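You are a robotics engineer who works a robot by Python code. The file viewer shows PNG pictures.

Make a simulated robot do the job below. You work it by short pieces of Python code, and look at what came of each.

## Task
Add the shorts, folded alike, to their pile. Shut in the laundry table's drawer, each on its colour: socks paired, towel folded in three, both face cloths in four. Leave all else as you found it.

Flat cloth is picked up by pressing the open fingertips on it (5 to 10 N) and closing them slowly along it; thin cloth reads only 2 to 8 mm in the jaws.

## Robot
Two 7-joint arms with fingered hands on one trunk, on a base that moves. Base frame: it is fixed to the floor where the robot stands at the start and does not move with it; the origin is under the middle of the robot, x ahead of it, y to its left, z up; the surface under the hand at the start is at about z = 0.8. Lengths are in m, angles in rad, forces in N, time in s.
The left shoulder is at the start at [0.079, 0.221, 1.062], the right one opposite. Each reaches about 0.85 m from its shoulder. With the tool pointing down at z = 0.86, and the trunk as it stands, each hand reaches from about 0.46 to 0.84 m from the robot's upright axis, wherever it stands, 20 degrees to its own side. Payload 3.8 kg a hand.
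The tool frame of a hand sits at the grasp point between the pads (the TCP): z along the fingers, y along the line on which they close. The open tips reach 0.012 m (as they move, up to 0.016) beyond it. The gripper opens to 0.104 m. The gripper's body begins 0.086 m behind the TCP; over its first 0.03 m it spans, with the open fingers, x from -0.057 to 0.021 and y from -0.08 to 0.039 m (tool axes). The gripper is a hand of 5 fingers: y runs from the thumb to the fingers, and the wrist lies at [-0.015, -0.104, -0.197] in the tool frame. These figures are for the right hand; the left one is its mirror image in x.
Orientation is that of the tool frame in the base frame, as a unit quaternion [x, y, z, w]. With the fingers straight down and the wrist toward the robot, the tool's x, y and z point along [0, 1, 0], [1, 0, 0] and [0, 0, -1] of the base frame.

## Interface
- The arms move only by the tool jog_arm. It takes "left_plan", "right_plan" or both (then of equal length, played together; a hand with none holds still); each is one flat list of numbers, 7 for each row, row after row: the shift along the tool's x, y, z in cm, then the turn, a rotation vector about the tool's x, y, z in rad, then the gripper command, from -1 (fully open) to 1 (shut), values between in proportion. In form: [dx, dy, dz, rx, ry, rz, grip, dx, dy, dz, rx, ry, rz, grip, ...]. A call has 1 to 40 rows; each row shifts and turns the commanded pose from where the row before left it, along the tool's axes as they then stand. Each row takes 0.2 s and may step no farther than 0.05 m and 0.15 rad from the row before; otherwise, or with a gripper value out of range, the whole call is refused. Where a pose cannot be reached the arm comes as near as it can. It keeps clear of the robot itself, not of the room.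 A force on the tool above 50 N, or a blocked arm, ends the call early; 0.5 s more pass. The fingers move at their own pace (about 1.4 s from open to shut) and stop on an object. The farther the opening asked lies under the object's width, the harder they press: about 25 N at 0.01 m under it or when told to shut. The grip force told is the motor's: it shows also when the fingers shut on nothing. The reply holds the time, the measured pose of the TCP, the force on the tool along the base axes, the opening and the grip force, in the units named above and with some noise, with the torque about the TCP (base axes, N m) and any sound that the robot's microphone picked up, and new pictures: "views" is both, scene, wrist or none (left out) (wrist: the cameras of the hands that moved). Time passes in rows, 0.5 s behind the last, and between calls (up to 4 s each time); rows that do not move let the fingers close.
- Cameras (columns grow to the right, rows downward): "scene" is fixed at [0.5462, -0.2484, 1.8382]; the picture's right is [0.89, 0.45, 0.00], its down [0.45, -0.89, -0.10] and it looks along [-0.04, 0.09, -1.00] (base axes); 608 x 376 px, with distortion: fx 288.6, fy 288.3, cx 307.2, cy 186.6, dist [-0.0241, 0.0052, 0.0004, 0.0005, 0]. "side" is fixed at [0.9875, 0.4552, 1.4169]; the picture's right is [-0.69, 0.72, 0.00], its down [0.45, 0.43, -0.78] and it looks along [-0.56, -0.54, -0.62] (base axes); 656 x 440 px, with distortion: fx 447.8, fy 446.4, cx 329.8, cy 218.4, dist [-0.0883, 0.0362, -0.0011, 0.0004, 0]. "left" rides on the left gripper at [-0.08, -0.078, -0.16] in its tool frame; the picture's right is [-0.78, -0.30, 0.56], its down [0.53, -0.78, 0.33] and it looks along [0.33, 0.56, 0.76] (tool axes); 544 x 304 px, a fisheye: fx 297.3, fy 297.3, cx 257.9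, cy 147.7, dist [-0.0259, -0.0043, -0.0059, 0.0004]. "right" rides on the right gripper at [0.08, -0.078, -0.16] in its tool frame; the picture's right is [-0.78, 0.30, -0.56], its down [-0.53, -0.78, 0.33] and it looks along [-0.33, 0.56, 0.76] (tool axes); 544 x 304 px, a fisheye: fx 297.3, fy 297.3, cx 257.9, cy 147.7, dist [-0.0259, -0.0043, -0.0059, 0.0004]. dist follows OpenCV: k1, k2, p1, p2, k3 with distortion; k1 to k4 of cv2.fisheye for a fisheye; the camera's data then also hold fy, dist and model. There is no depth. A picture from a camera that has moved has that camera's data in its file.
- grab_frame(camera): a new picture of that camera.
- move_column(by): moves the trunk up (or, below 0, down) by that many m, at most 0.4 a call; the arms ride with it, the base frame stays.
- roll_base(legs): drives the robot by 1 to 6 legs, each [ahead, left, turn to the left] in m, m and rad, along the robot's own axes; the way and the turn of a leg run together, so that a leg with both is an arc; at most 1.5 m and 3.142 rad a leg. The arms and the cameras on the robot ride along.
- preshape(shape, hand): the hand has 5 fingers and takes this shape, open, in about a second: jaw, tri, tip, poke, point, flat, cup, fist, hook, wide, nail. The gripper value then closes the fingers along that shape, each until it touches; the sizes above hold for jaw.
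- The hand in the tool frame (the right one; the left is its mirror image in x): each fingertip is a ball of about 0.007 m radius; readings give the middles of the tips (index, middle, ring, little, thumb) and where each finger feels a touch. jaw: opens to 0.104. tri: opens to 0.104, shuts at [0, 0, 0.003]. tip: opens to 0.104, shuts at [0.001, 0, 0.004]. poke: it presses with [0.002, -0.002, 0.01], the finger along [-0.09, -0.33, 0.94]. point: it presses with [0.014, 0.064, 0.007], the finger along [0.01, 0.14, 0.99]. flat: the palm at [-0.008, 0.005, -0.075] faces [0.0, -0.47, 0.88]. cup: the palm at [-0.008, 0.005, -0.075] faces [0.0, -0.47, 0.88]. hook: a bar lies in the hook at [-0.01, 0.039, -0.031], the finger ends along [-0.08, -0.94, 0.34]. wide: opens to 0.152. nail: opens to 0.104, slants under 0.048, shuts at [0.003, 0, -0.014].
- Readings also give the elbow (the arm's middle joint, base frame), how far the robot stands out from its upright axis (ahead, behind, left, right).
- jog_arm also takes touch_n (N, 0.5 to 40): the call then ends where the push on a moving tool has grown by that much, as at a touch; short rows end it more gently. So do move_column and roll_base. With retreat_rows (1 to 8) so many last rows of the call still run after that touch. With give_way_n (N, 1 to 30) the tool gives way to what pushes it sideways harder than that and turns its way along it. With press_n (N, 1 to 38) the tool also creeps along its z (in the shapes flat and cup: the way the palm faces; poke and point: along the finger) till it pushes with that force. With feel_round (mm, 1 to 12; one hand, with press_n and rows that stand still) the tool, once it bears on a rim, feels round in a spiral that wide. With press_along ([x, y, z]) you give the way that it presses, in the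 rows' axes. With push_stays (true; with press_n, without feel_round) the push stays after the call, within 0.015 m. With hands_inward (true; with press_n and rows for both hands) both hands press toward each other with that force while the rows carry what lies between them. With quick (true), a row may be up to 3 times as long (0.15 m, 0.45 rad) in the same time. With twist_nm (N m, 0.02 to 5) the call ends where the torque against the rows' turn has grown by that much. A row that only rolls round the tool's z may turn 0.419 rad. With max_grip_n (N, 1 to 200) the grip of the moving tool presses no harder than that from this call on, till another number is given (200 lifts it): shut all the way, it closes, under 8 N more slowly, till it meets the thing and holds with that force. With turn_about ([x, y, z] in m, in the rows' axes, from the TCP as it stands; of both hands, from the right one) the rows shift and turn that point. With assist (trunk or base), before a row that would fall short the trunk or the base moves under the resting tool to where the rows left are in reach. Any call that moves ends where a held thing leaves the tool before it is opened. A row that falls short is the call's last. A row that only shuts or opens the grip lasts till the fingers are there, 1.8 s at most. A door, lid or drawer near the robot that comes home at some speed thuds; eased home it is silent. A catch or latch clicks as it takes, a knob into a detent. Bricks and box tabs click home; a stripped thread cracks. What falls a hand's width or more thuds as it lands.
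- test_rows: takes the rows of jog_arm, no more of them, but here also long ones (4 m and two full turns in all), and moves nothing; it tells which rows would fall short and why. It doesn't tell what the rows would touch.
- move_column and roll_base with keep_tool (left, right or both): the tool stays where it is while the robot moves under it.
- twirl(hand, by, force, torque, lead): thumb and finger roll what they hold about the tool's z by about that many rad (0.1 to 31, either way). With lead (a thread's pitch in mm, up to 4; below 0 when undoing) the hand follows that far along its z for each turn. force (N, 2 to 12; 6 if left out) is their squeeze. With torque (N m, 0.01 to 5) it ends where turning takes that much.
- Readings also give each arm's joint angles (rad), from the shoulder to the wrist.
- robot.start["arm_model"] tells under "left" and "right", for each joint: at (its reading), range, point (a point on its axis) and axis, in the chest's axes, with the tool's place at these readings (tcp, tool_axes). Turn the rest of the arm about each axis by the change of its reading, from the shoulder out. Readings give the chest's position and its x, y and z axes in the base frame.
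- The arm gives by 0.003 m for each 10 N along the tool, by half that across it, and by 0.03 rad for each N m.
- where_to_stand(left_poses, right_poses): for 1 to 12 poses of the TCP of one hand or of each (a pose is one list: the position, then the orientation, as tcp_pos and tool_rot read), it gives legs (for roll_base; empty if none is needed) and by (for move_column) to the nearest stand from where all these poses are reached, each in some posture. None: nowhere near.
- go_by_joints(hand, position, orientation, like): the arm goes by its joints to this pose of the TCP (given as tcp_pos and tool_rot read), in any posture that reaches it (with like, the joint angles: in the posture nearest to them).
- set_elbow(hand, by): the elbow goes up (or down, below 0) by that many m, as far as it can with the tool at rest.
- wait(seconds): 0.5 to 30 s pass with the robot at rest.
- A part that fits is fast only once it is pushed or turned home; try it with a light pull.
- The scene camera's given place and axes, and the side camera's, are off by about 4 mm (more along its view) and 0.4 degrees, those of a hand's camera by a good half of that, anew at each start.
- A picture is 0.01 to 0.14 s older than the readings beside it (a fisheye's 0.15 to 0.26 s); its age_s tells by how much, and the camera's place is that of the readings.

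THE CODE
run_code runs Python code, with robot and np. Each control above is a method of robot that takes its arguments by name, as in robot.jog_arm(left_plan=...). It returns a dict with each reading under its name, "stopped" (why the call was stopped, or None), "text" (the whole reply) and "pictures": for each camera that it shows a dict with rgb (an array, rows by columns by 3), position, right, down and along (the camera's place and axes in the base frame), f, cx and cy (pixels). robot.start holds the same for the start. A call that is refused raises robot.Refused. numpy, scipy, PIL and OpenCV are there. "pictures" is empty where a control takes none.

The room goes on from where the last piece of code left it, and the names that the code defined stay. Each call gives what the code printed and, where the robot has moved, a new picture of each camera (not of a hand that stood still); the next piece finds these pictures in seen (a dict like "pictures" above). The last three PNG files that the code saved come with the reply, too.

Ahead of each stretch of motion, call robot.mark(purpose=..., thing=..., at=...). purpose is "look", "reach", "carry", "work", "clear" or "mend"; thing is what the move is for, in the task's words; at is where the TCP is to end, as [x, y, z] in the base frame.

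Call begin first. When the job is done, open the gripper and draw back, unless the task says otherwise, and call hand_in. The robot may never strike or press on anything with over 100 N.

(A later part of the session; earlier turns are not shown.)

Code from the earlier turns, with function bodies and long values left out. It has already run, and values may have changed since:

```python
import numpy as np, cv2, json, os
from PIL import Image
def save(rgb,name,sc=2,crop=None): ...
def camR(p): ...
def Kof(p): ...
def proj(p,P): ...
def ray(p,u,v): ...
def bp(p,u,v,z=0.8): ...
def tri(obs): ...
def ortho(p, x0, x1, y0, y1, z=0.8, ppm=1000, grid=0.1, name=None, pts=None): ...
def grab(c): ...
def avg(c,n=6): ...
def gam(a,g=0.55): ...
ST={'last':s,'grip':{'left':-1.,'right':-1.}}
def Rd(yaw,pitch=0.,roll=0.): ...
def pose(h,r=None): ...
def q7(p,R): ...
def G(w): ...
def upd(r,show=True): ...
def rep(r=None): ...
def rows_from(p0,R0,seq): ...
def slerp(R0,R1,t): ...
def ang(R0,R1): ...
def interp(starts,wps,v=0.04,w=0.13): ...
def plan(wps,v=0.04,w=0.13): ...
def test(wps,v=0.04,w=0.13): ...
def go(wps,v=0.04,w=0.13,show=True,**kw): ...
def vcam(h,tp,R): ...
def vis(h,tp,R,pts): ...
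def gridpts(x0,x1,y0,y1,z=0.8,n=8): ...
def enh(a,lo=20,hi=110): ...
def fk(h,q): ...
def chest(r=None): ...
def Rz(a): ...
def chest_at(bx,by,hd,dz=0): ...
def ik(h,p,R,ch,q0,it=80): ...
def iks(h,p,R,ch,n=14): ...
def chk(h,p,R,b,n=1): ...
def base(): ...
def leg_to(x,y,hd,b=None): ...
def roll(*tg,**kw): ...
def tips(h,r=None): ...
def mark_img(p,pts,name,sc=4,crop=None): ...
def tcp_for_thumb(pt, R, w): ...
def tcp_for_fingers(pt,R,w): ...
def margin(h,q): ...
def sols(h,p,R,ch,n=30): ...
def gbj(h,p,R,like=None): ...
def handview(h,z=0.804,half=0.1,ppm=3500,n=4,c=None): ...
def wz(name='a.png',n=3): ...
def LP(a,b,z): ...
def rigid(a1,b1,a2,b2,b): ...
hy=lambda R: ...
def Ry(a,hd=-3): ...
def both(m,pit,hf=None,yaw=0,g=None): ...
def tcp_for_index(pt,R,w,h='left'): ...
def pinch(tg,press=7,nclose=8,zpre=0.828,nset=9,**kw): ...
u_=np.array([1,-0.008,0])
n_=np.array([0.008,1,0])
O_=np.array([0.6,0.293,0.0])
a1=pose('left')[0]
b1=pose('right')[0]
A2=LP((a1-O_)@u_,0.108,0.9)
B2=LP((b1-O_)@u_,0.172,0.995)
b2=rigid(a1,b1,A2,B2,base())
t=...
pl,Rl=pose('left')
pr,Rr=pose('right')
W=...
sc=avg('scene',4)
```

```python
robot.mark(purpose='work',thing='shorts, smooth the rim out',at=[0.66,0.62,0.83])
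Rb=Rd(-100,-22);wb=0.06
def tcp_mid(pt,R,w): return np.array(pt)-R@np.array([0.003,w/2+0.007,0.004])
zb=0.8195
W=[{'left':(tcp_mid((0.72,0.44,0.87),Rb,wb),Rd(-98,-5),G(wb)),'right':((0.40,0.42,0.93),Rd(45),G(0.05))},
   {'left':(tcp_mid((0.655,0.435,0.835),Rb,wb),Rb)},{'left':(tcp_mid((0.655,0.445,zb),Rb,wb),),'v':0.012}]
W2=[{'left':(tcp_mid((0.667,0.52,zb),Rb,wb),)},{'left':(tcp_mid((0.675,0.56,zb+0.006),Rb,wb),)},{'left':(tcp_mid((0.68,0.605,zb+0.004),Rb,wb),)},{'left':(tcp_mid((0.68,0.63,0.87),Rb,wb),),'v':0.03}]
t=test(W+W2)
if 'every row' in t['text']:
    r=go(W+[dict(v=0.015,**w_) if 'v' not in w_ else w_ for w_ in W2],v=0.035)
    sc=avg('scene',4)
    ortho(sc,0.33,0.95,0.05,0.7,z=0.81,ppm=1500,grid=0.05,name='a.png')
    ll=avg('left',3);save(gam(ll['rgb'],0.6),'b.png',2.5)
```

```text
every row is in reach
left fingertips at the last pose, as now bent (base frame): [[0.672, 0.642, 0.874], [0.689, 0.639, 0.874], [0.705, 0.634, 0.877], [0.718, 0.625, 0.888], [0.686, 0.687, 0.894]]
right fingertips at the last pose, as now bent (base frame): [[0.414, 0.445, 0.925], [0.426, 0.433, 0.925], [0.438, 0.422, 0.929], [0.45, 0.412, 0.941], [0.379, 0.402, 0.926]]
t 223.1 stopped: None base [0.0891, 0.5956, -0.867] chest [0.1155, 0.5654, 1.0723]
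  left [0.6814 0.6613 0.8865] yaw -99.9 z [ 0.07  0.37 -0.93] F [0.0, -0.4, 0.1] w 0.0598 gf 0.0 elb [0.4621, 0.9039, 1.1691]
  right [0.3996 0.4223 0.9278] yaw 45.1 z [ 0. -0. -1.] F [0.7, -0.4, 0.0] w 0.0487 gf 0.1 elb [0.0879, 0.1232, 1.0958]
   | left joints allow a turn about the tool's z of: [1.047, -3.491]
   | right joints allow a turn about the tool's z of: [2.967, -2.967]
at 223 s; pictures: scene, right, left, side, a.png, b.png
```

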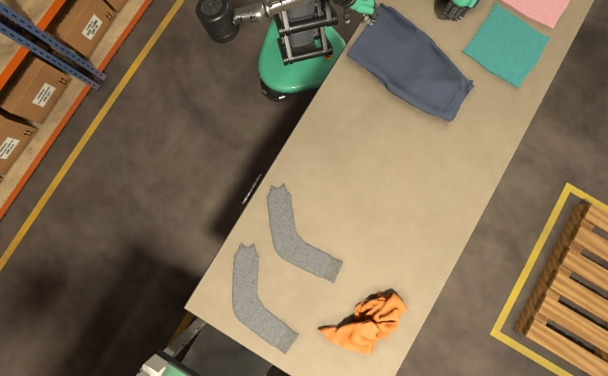

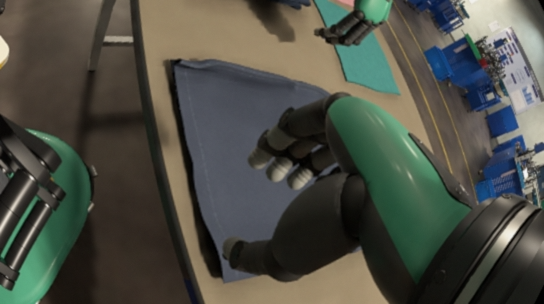

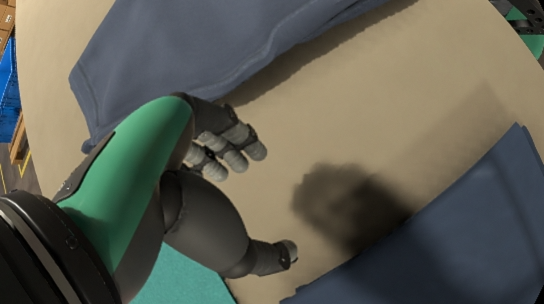

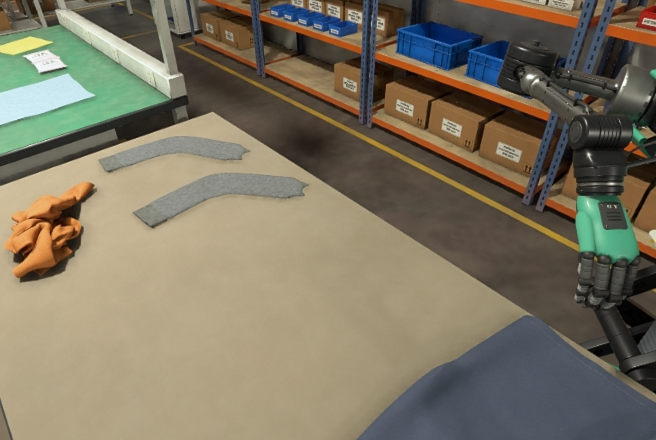

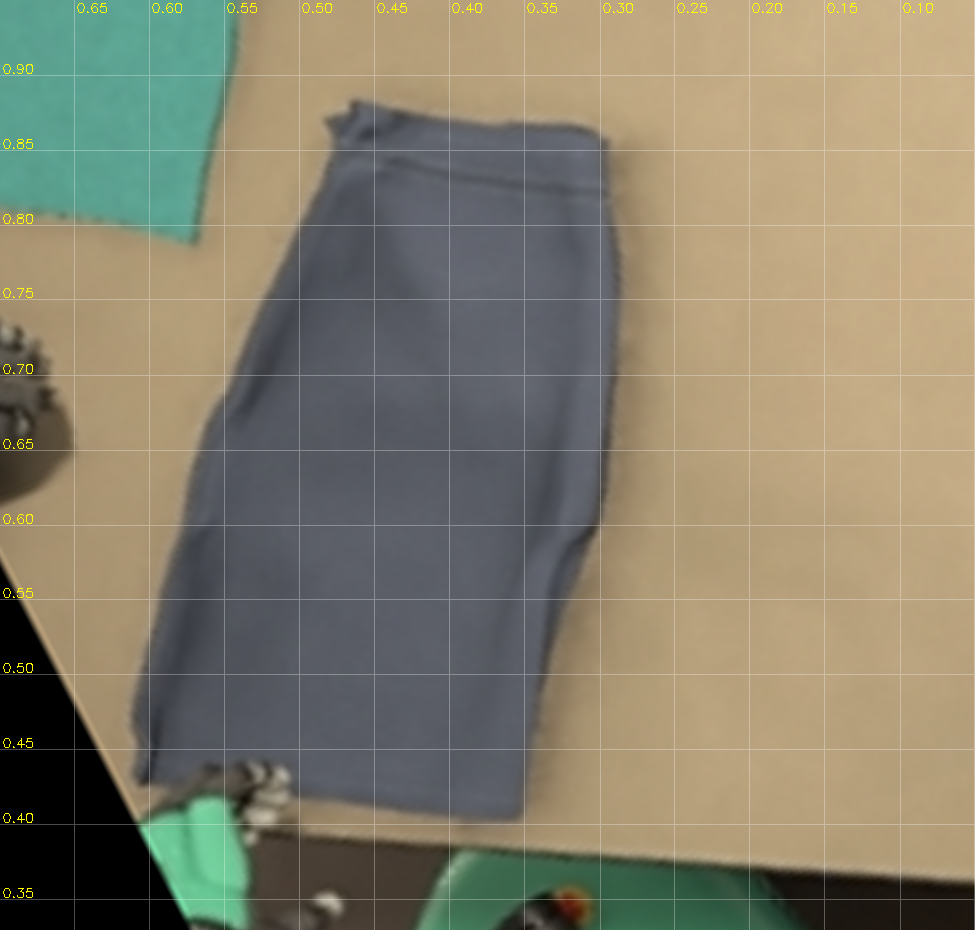

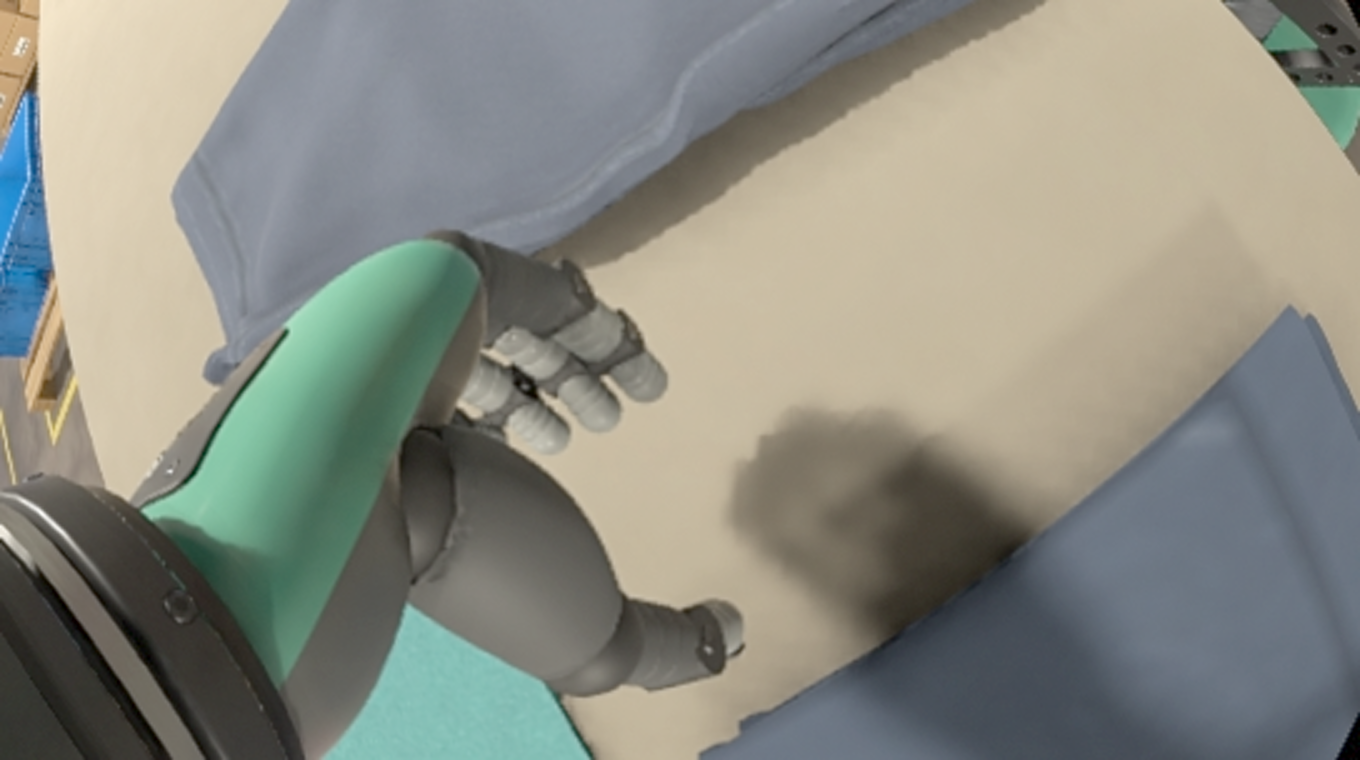

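```python
RL=Rd(-75,7);RR=Rd(72,7);w0=0.055
gl=tcp_for_thumb((0.446,0.626,0.812),RL,w0);gr=tcp_for_thumb((0.416,0.338,0.812),RR,w0);print(gl,gr)
def path_ik(h,poses,b,q0=None):
    q=np.array(ST['last'][h+'_joint angles']) if q0 is None else np.array(q0)
    for p,R in poses:
        q,e,pts=ik(h,p,R,chest_at(*b),q,150);print('  ',h,np.round(p,3),q.round(2),'err %.3f'%e,'m %.2f'%margin(h,q),pts[3].round(2))
    return q
for b,b2 in(((0.0,0.50,-5),(0.13,0.49,-5)),):
    for h,g,R in(('left',gl,RL),('right',gr,RR)):
        q=path_ik(h,[(g,R),(g+[0.1,-0.008,0.14],Ry(-10,-5)@R)],b)
        q=path_ik(h,[(g+[0.23,-0.018,0.14],Ry(-10,-5)@R),(g+[0.35,-0.028,0.03],Ry(-25,-5)@R)],b2,q)
```

```text
[0.455  0.5924 0.8163] [0.4267 0.371  0.8163]
   left [0.455 0.592 0.816] [ 0.89  1.17 -0.76  2.17  1.58 -0.98 -0.45] err 0.000 m 0.34 [0.22 0.96 0.97]
   left [0.555 0.584 0.956] [ 1.4   0.76 -0.75  1.6   1.73 -1.52 -0.41] err 0.000 m 0.48 [0.33 0.88 0.99]
   left [0.685 0.574 0.956] [ 1.4   0.76 -0.75  1.6   1.73 -1.52 -0.41] err 0.000 m 0.48 [0.46 0.87 0.99]
   left [0.805 0.564 0.846] [ 1.66  0.19 -0.9   0.31  1.63 -1.63 -0.96] err 0.014 m 0.27 [0.52 0.71 1.03]
   right [0.427 0.371 0.816] [ 1.64  1.16 -1.57  2.15  1.77 -0.76 -0.51] err 0.000 m 0.36 [0.18 0.01 1.04]
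   right [0.527 0.363 0.956] [ 1.87  0.83 -1.42  1.57  2.13 -1.23 -0.57] err 0.000 m 0.73 [0.26 0.06 1.08]
   right [0.657 0.353 0.956] [ 1.87  0.83 -1.42  1.57  2.13 -1.23 -0.57] err 0.000 m 0.73 [0.39 0.05 1.08]
   right [0.777 0.343 0.846] [ 1.73  0.19 -1.48  0.37  2.24 -1.55 -1.02] err 0.019 m 0.34 [0.48 0.21 1.04]
at 223 s; pictures: none, as the robot has not moved
```

```python
robot.mark(purpose='reach',thing='shorts, hem corners',at=list(gl))
r=roll((-0.01,0.50,-5))
up=np.array([0,0,0.035])
W=[{'left':((0.44,0.72,0.90),Rd(-68,0),G(w0)),'right':((0.40,0.42,0.90),Rd(78,4),G(w0))},{'left':(gl+up,RL),'right':(gr+up,RR)}]
t=test(W+[{'left':(gl-up*.1,),'right':(gr-up*.1,)}])
if 'every row' in t['text']:
    r=go(W)
    r=robot.wait(seconds=0.5);upd(r,False)
    a,l3=handview('left',z=0.81); b,r3b=handview('right',z=0.808)
    Image.fromarray(gam(np.hstack([a,b]),0.6)).save('a.png')
```

```text
t 225.7 stopped: None base [-0.0062, 0.5007, -0.063] chest [0.0329, 0.5003, 1.0714]
  left [0.3588 0.974  0.8871] yaw -54.2 z [-0.22  0.31 -0.93] F [-0.3, 1.0, -0.2] w 0.0598 gf 0.0 elb [0.0323, 0.985, 1.1689]
  right [0.3334 0.6036 0.9281] yaw 90.8 z [ 0.  0. -1.] F [-0.2, -0.3, 0.5] w 0.0487 gf 0.0 elb [0.3291, 0.1733, 1.094]
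every row is in reach
left fingertips at the last pose, as now bent (base frame): [[0.459, 0.555, 0.814], [0.476, 0.559, 0.814], [0.492, 0.564, 0.818], [0.506, 0.566, 0.83], [0.446, 0.628, 0.806]]
right fingertips at the last pose, as now bent (base frame): [[0.43, 0.403, 0.813], [0.447, 0.398, 0.813], [0.462, 0.393, 0.818], [0.477, 0.388, 0.83], [0.416, 0.34, 0.806]]
t 228.8 stopped: None base [-0.0062, 0.5007, -0.065] chest [0.0327, 0.5001, 1.0713]
  left [0.4531 0.5899 0.8479] yaw -75.3 z [ 0.04 -0.12 -0.99] F [-0.9, -0.8, 0.0] w 0.0549 gf 0.1 elb [0.2232, 0.9599, 0.9613]
  right [0.4255 0.3712 0.8505] yaw 72.0 z [ 0.04  0.11 -0.99] F [-0.4, 0.5, -0.2] w 0.0541 gf 0.0 elb [0.1736, 0.0051, 1.04]
   | left joints allow a turn about the tool's z of: [2.967, -2.793]
   | right joints allow a turn about the tool's z of: [2.793, -2.967]
at 229 s; pictures: scene, right, left, side, a.png
```

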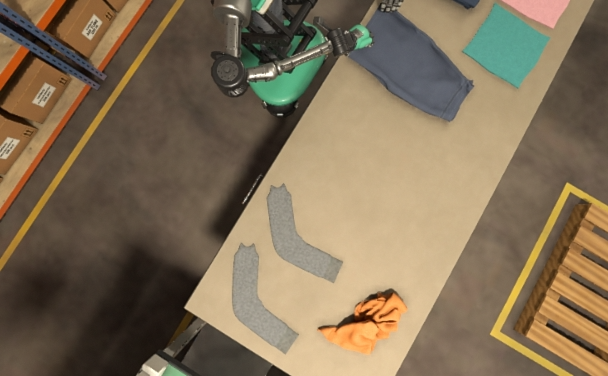

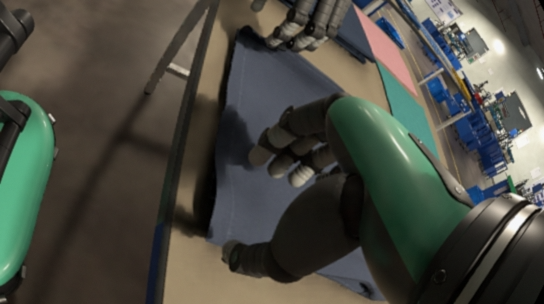

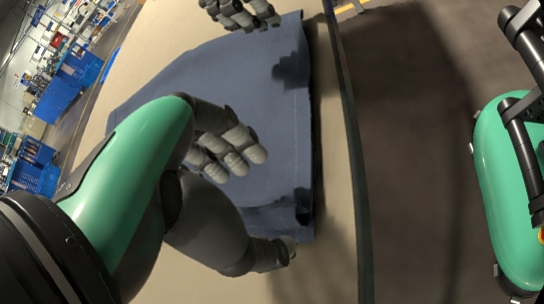

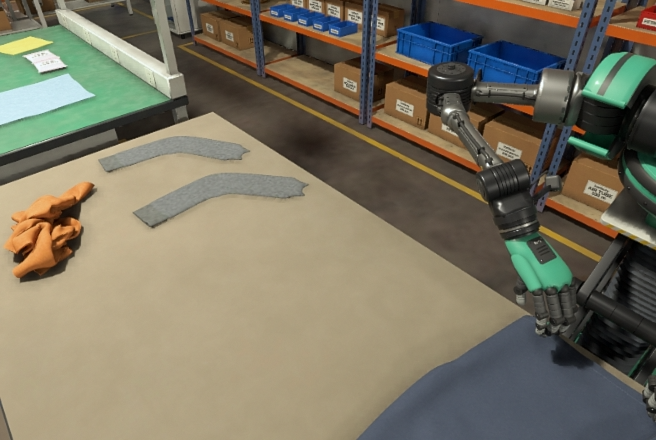

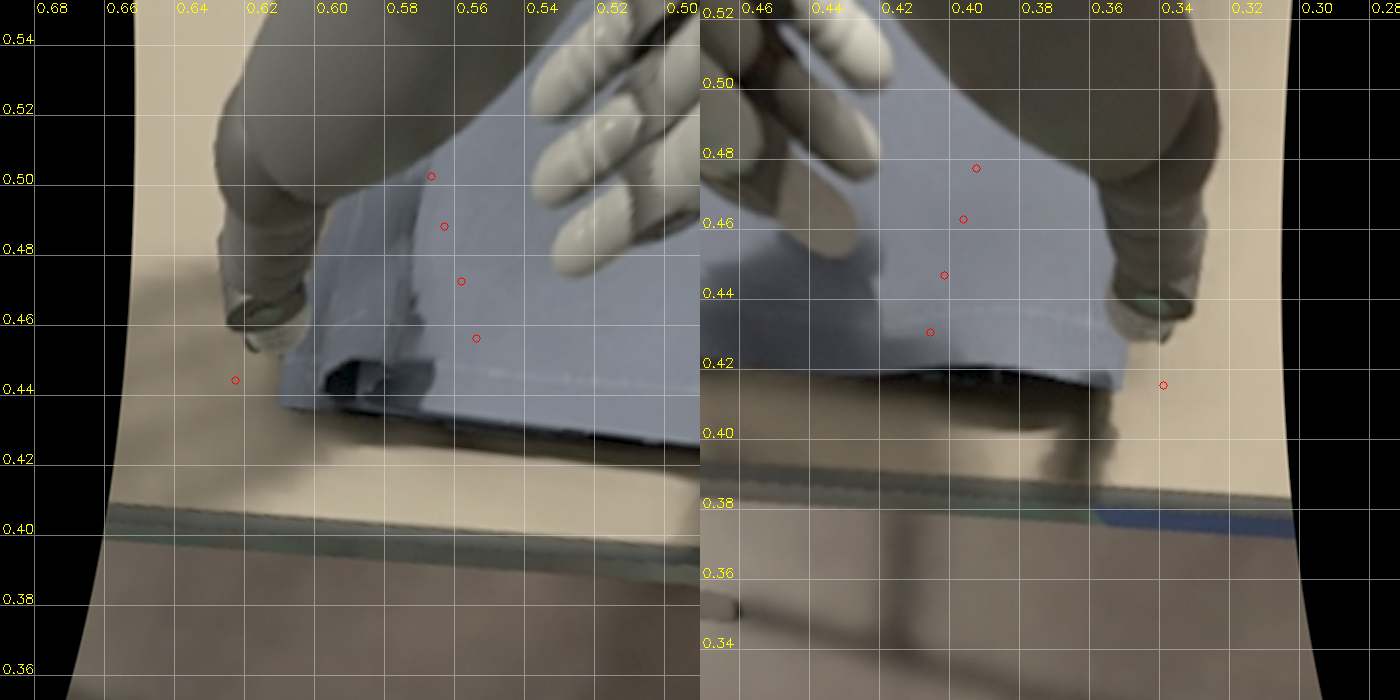

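```python
pl,_=pose('left');pr,_=pose('right')
r=pinch({'left':(pl+[0.010,0.002,0],RL,0.016),'right':(pr+[0.014,-0.002,0],RR,0.016)},zpre=0.832,nclose=10,max_grip_n=18)
wz()
```

```text
pressed {'left': (array([0.4637, 0.5901, 0.8148]), [-0.1, 0.7, 6.4], [0.25, 0.13, -0.02]), 'right': (array([0.4418, 0.3715, 0.8159]), [0.3, -1.0, 6.1], [-0.23, 0.11, 0.01])} None
t 235.0 stopped: None base [-0.0062, 0.5008, -0.065] chest [0.0321, 0.5012, 1.0722]
  left [0.4678 0.5746 0.8133] yaw -74.8 z [ 0.04 -0.12 -0.99] F [-0.4, 1.5, 7.6] w 0.0105 gf 18.6 elb [0.2315, 0.9411, 0.9434]
  right [0.4465 0.3874 0.8136] yaw 72.0 z [ 0.04  0.12 -0.99] F [-0.6, -1.4, 7.2] w 0.0109 gf 18.1 elb [0.199, 0.0204, 1.0269]
   | left joints allow a turn about the tool's z of: [2.967, -2.793]
   | right joints allow a turn about the tool's z of: [2.967, -2.967]
at 235 s; pictures: scene, right, left, side, a.png
```

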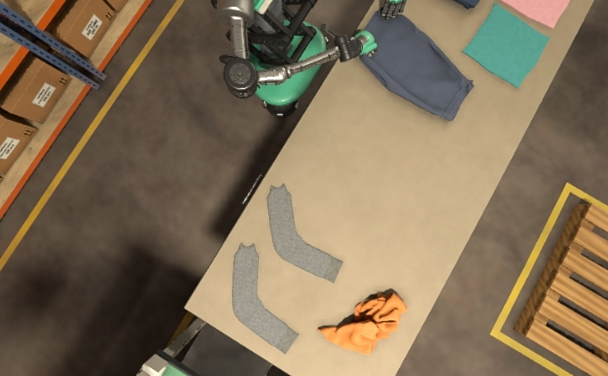

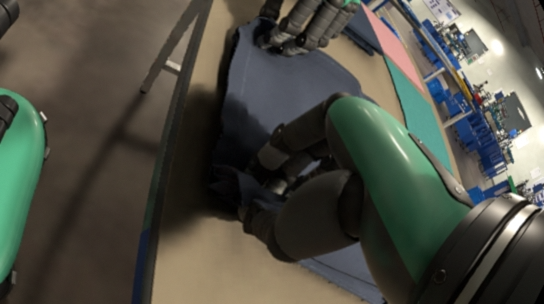

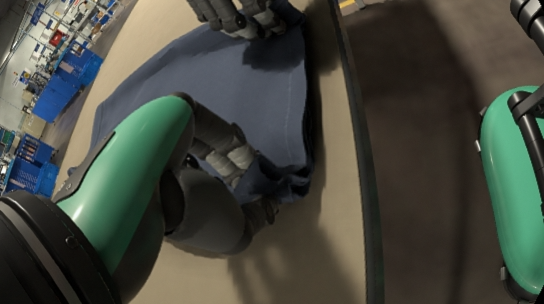

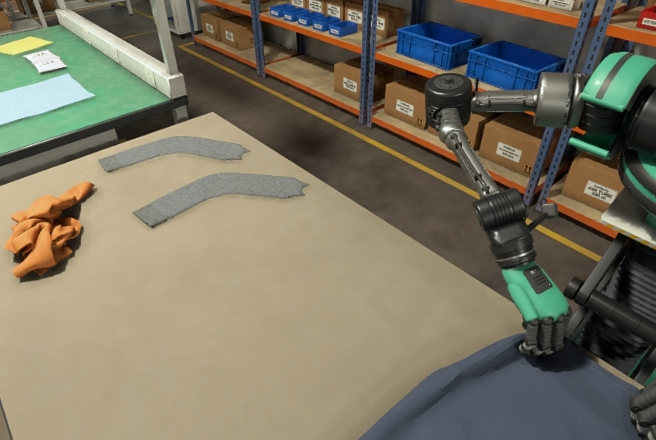

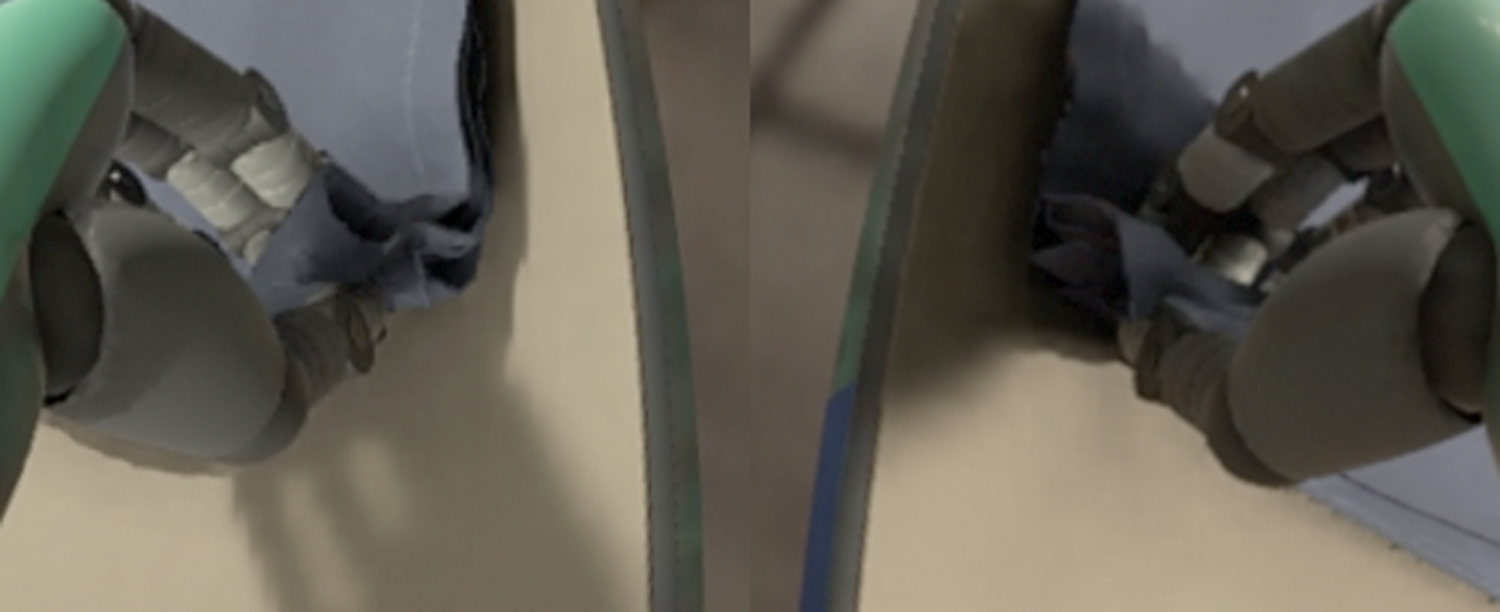

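```python
rep()
import inspect
p=avg('side',3); save(p['rgb'],'a.png',2)
p2=avg('scene',3); save(p2['rgb'],'b.png',2)
wz('c.png')
```

```text
t 235.0 stopped: None base [-0.0062, 0.5008, -0.065] chest [0.0321, 0.5012, 1.0722]
  left [0.4678 0.5746 0.8133] yaw -74.8 z [ 0.04 -0.12 -0.99] F [-0.4, 1.5, 7.6] w 0.0105 gf 18.6 elb [0.2315, 0.9411, 0.9434]
  right [0.4465 0.3874 0.8136] yaw 72.0 z [ 0.04  0.12 -0.99] F [-0.6, -1.4, 7.2] w 0.0109 gf 18.1 elb [0.199, 0.0204, 1.0269]
   | left joints allow a turn about the tool's z of: [2.967, -2.793]
   | right joints allow a turn about the tool's z of: [2.967, -2.967]
at 235 s; pictures: a.png, b.png, c.png
```

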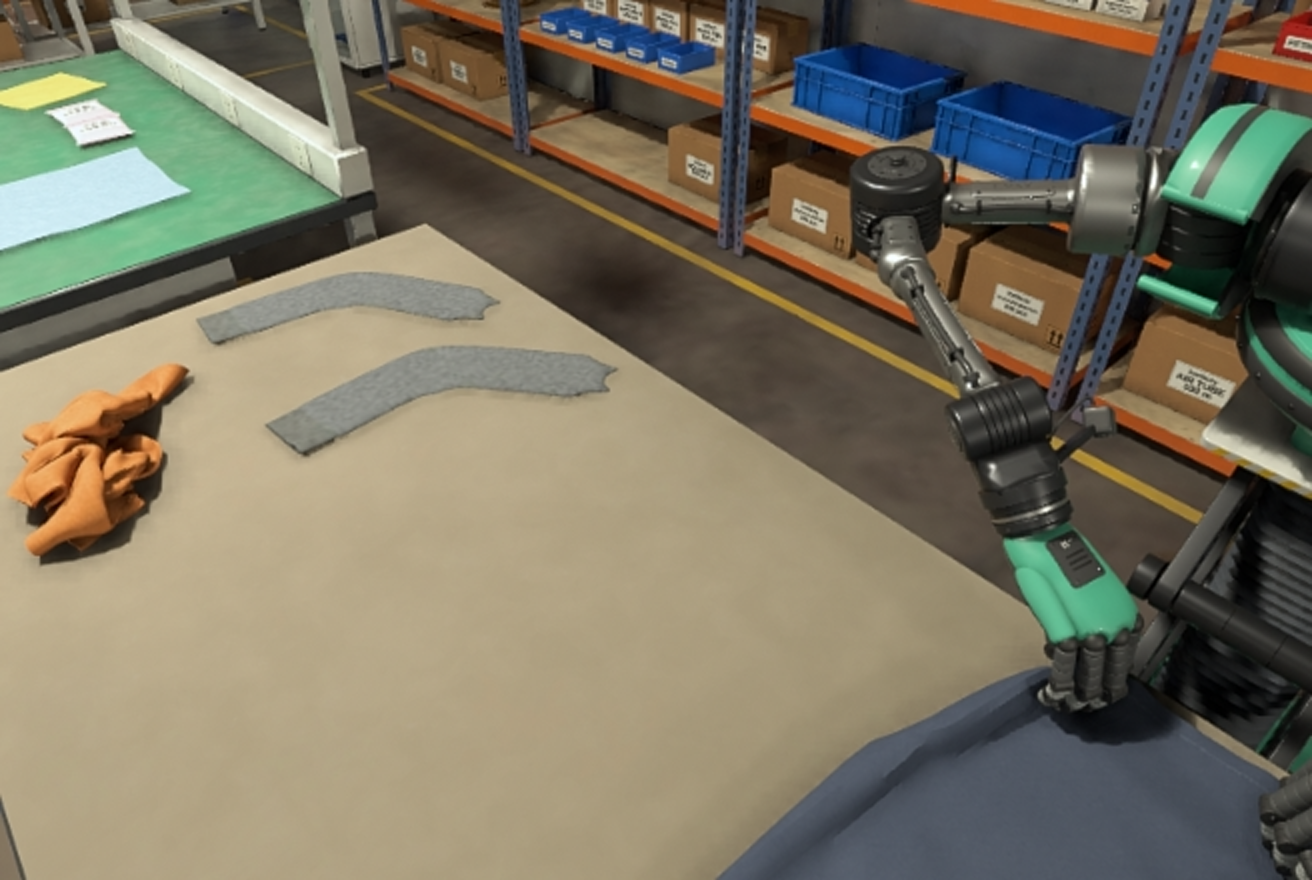

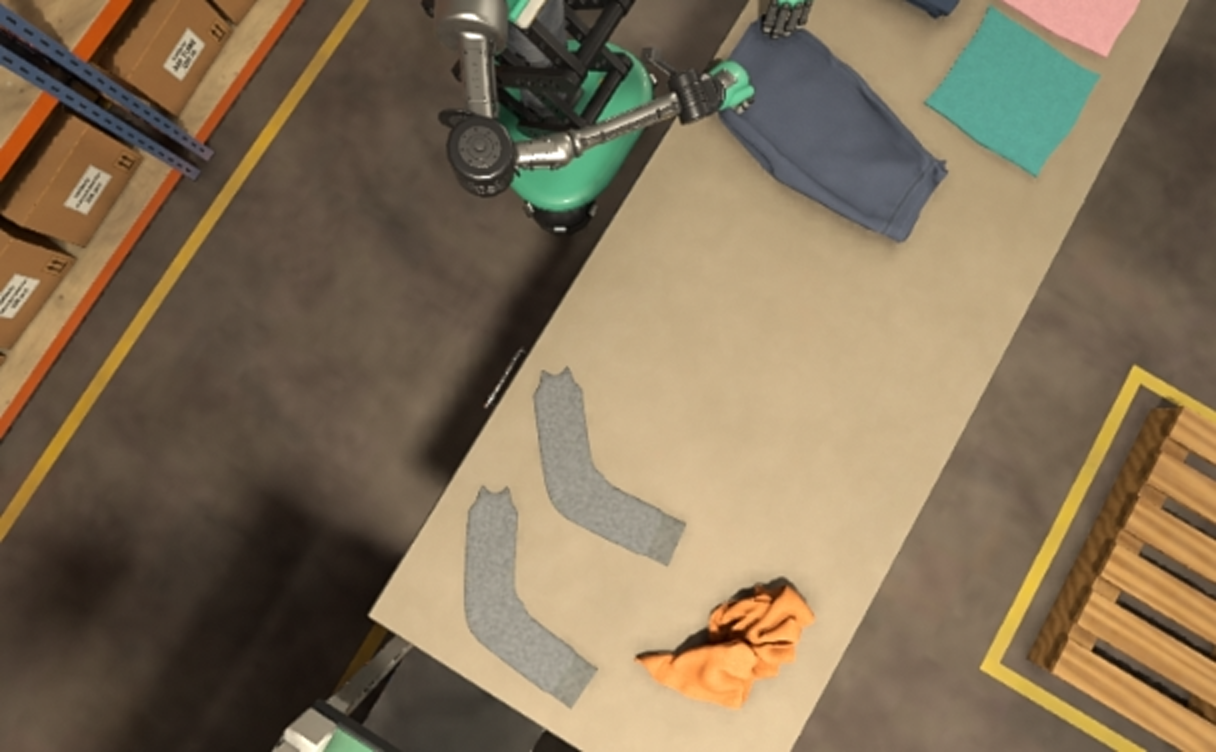

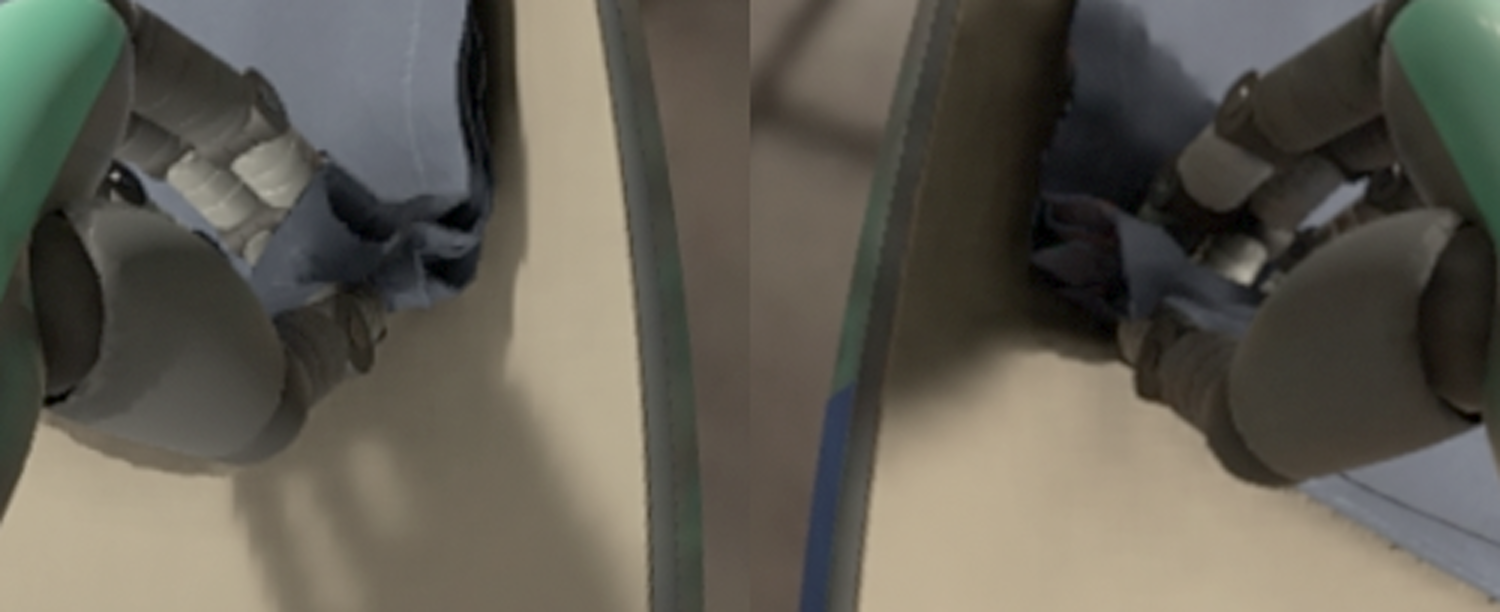

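```python
ortho(p2,0.3,1.1,0.1,0.8,z=0.81,ppm=1200,name='a.png')
pl,_=pose('left');pr,_=pose('right')
L0,R0=pl.copy(),pr.copy()
d=np.array([0.997,-0.08,0])
robot.mark(purpose='work',thing='shorts: fold legs over seat',at=list(map(float,pl+d*0.03+[0,0,0.06])))
r=go([{'left':(pl+d*0.005+[0,0,0.02],None,1),'right':(pr+d*0.005+[0,0,0.02],None,1),'n':3},
      {'left':(pl+d*0.03+[0,0,0.065],None,1),'right':(pr+d*0.03+[0,0,0.065],None,1),'n':4}])
save(gam(np.hstack([avg('left',3)['rgb'],avg('right',3)['rgb']]),0.7),'b.png',1.6)
save(gam(avg('side',3)['rgb'],0.7),'c.png',4,(380,240,656,440))
```

```text
t 236.9 stopped: None base [-0.0062, 0.5008, -0.065] chest [0.0335, 0.4994, 1.0714]
  left [0.4983 0.57   0.8749] yaw -74.8 z [ 0.03 -0.11 -0.99] F [0.5, -0.2, -0.9] w 0.0067 gf 18.5 elb [0.2661, 0.9231, 0.9521]
  right [0.4786 0.385  0.8748] yaw 72.0 z [ 0.04  0.12 -0.99] F [-0.5, -0.3, -0.6] w 0.0075 gf 17.8 elb [0.2163, 0.0276, 1.0411]
   | left joints allow a turn about the tool's z of: [2.793, -2.967]
   | right joints allow a turn about the tool's z of: [3.665, -2.793]
at 238 s; pictures: scene, right, left, side, a.png, b.png, c.png
```

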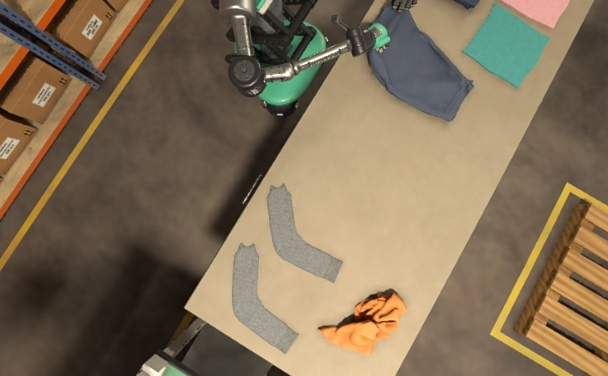

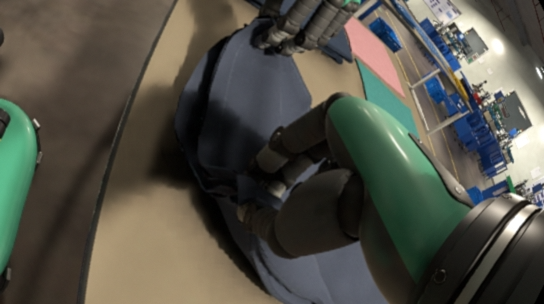

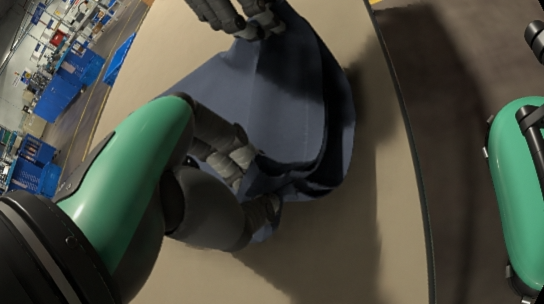

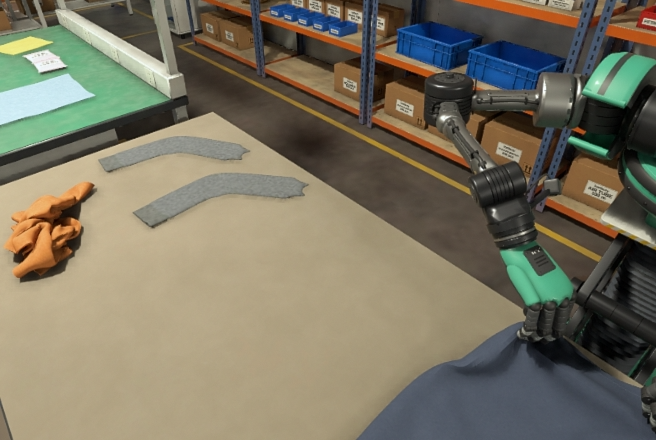

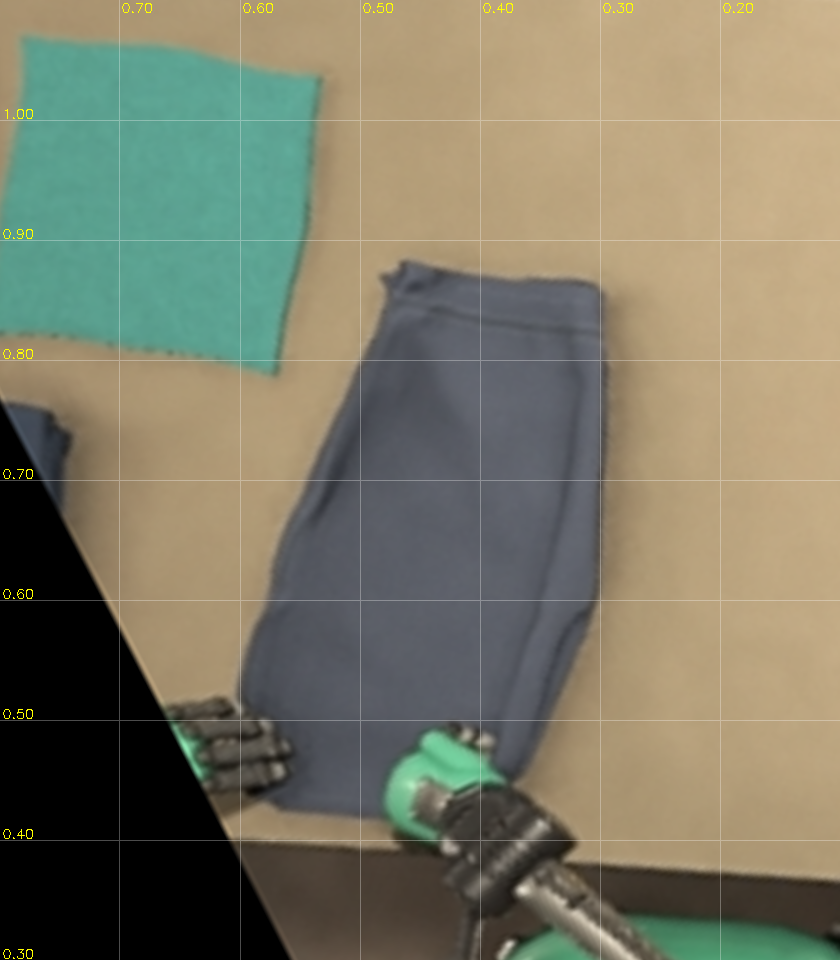

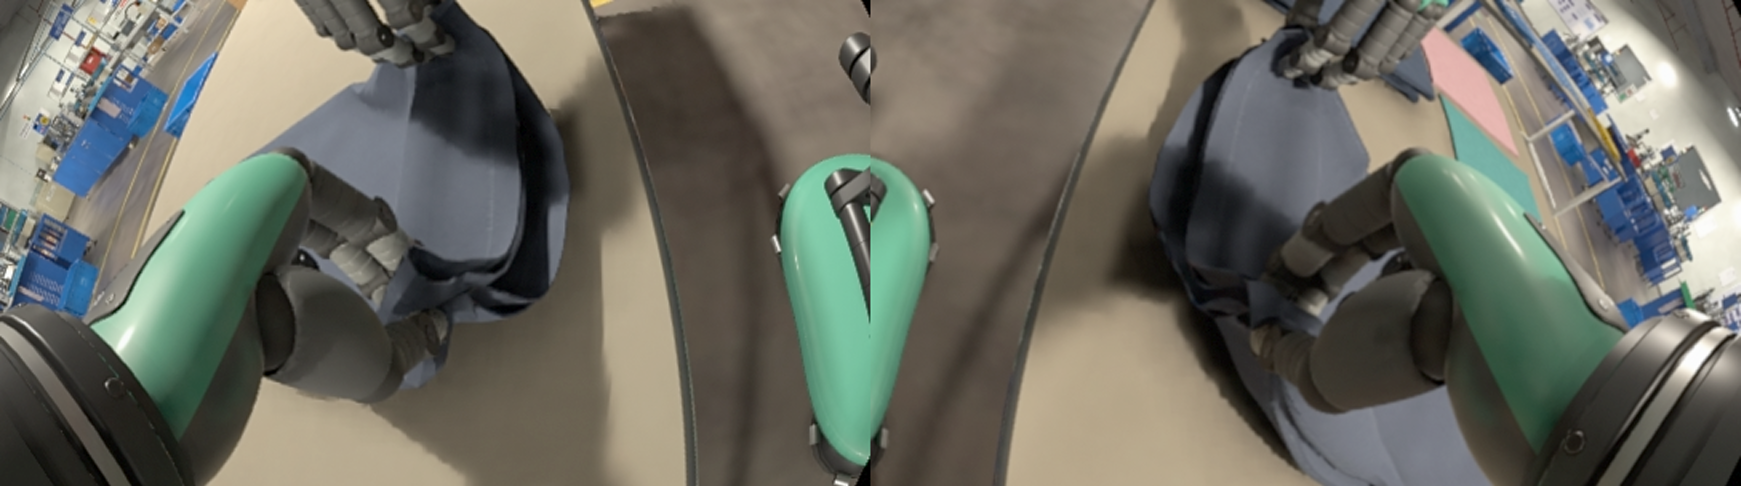

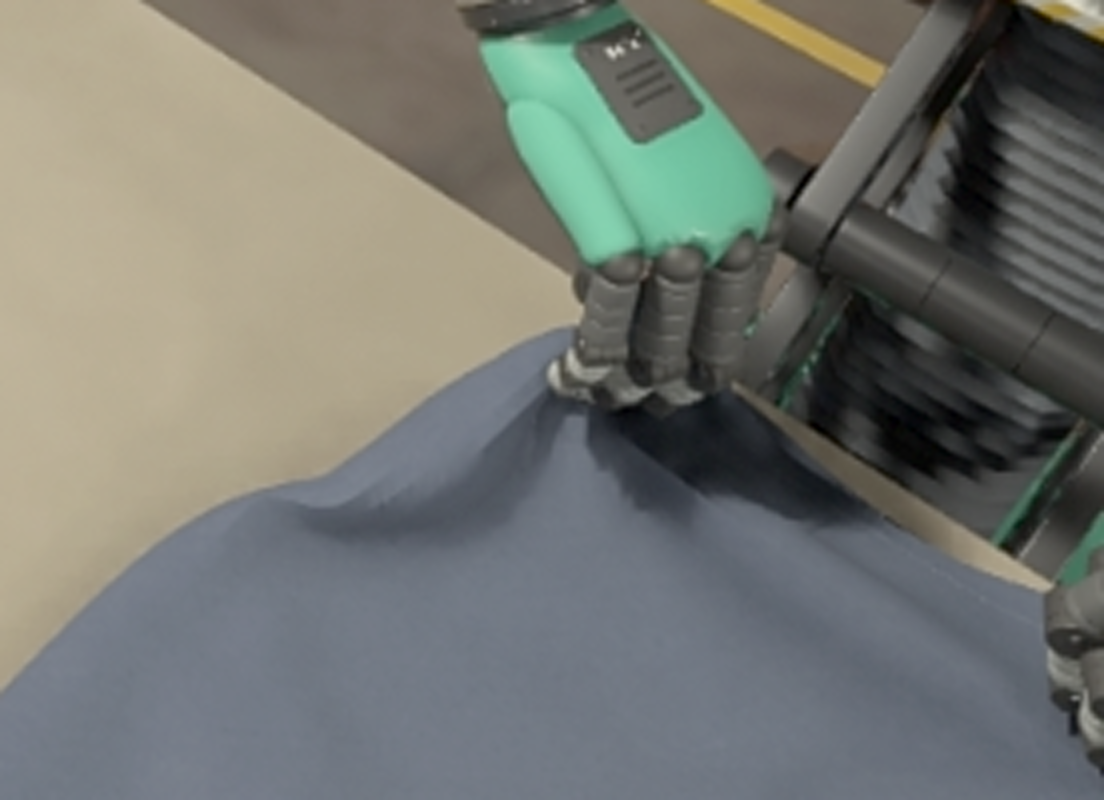

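```python
nn=np.array([0.08,0.997,0])
robot.mark(purpose='work',thing='shorts: fold legs over seat',at=list(map(float,L0+d*0.32+[0,0,0.04])))
r=go([{'left':(L0+d*0.06+nn*0.006+[0,0,0.105],None,1),'right':(R0+d*0.062-nn*0.006+[0,0,0.105],None,1),'n':3},
      {'left':(L0+d*0.10+nn*0.01+[0,0,0.128],Ry(-8)@RL,1),'right':(R0+d*0.104-nn*0.01+[0,0,0.128],Ry(-8)@RR,1),'n':3}])
b=base()
r=roll((b[0]+0.16*d[0],b[1]+0.16*d[1],np.degrees(b[2])))
p2=avg('scene',3);ortho(p2,0.3,1.1,0.1,0.8,z=0.81,ppm=1200,name='a.png')
save(gam(np.hstack([avg('left',3)['rgb'],avg('right',3)['rgb']]),0.7),'b.png',1.6)
save(gam(avg('side',3)['rgb'],0.7),'c.png',3,(300,200,656,440))
```

```text
t 239.8 stopped: None base [-0.0062, 0.5007, -0.065] chest [0.0338, 0.4993, 1.0716]
  left [0.5695 0.5752 0.9394] yaw -74.6 z [-0.11 -0.12 -0.99] F [0.0, -6.0, -0.5] w 0.0053 gf 18.4 elb [0.3282, 0.8653, 0.9851]
  right [0.5464 0.3703 0.9439] yaw 71.3 z [-0.09  0.13 -0.99] F [1.0, 5.5, -0.1] w 0.0044 gf 18.4 elb [0.2713, 0.0733, 1.0626]
   | left joints allow a turn about the tool's z of: [1.047, -3.491]
   | right joints allow a turn about the tool's z of: [3.491, -1.222]
t 242.0 stopped: None base [0.1449, 0.4873, -0.071] chest [0.186, 0.4876, 1.0714]
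  left [0.7217 0.5605 0.9414] yaw -74.7 z [-0.11 -0.11 -0.99] F [-0.7, -5.4, -0.1] w 0.0052 gf 18.3 elb [0.484, 0.8546, 0.9846]
  right [0.6987 0.3564 0.9478] yaw 71.2 z [-0.09  0.13 -0.99] F [0.6, 5.4, -0.5] w 0.0044 gf 17.8 elb [0.4217, 0.0611, 1.0638]
at 242 s; pictures: scene, right, left, side, a.png, b.png, c.png
```

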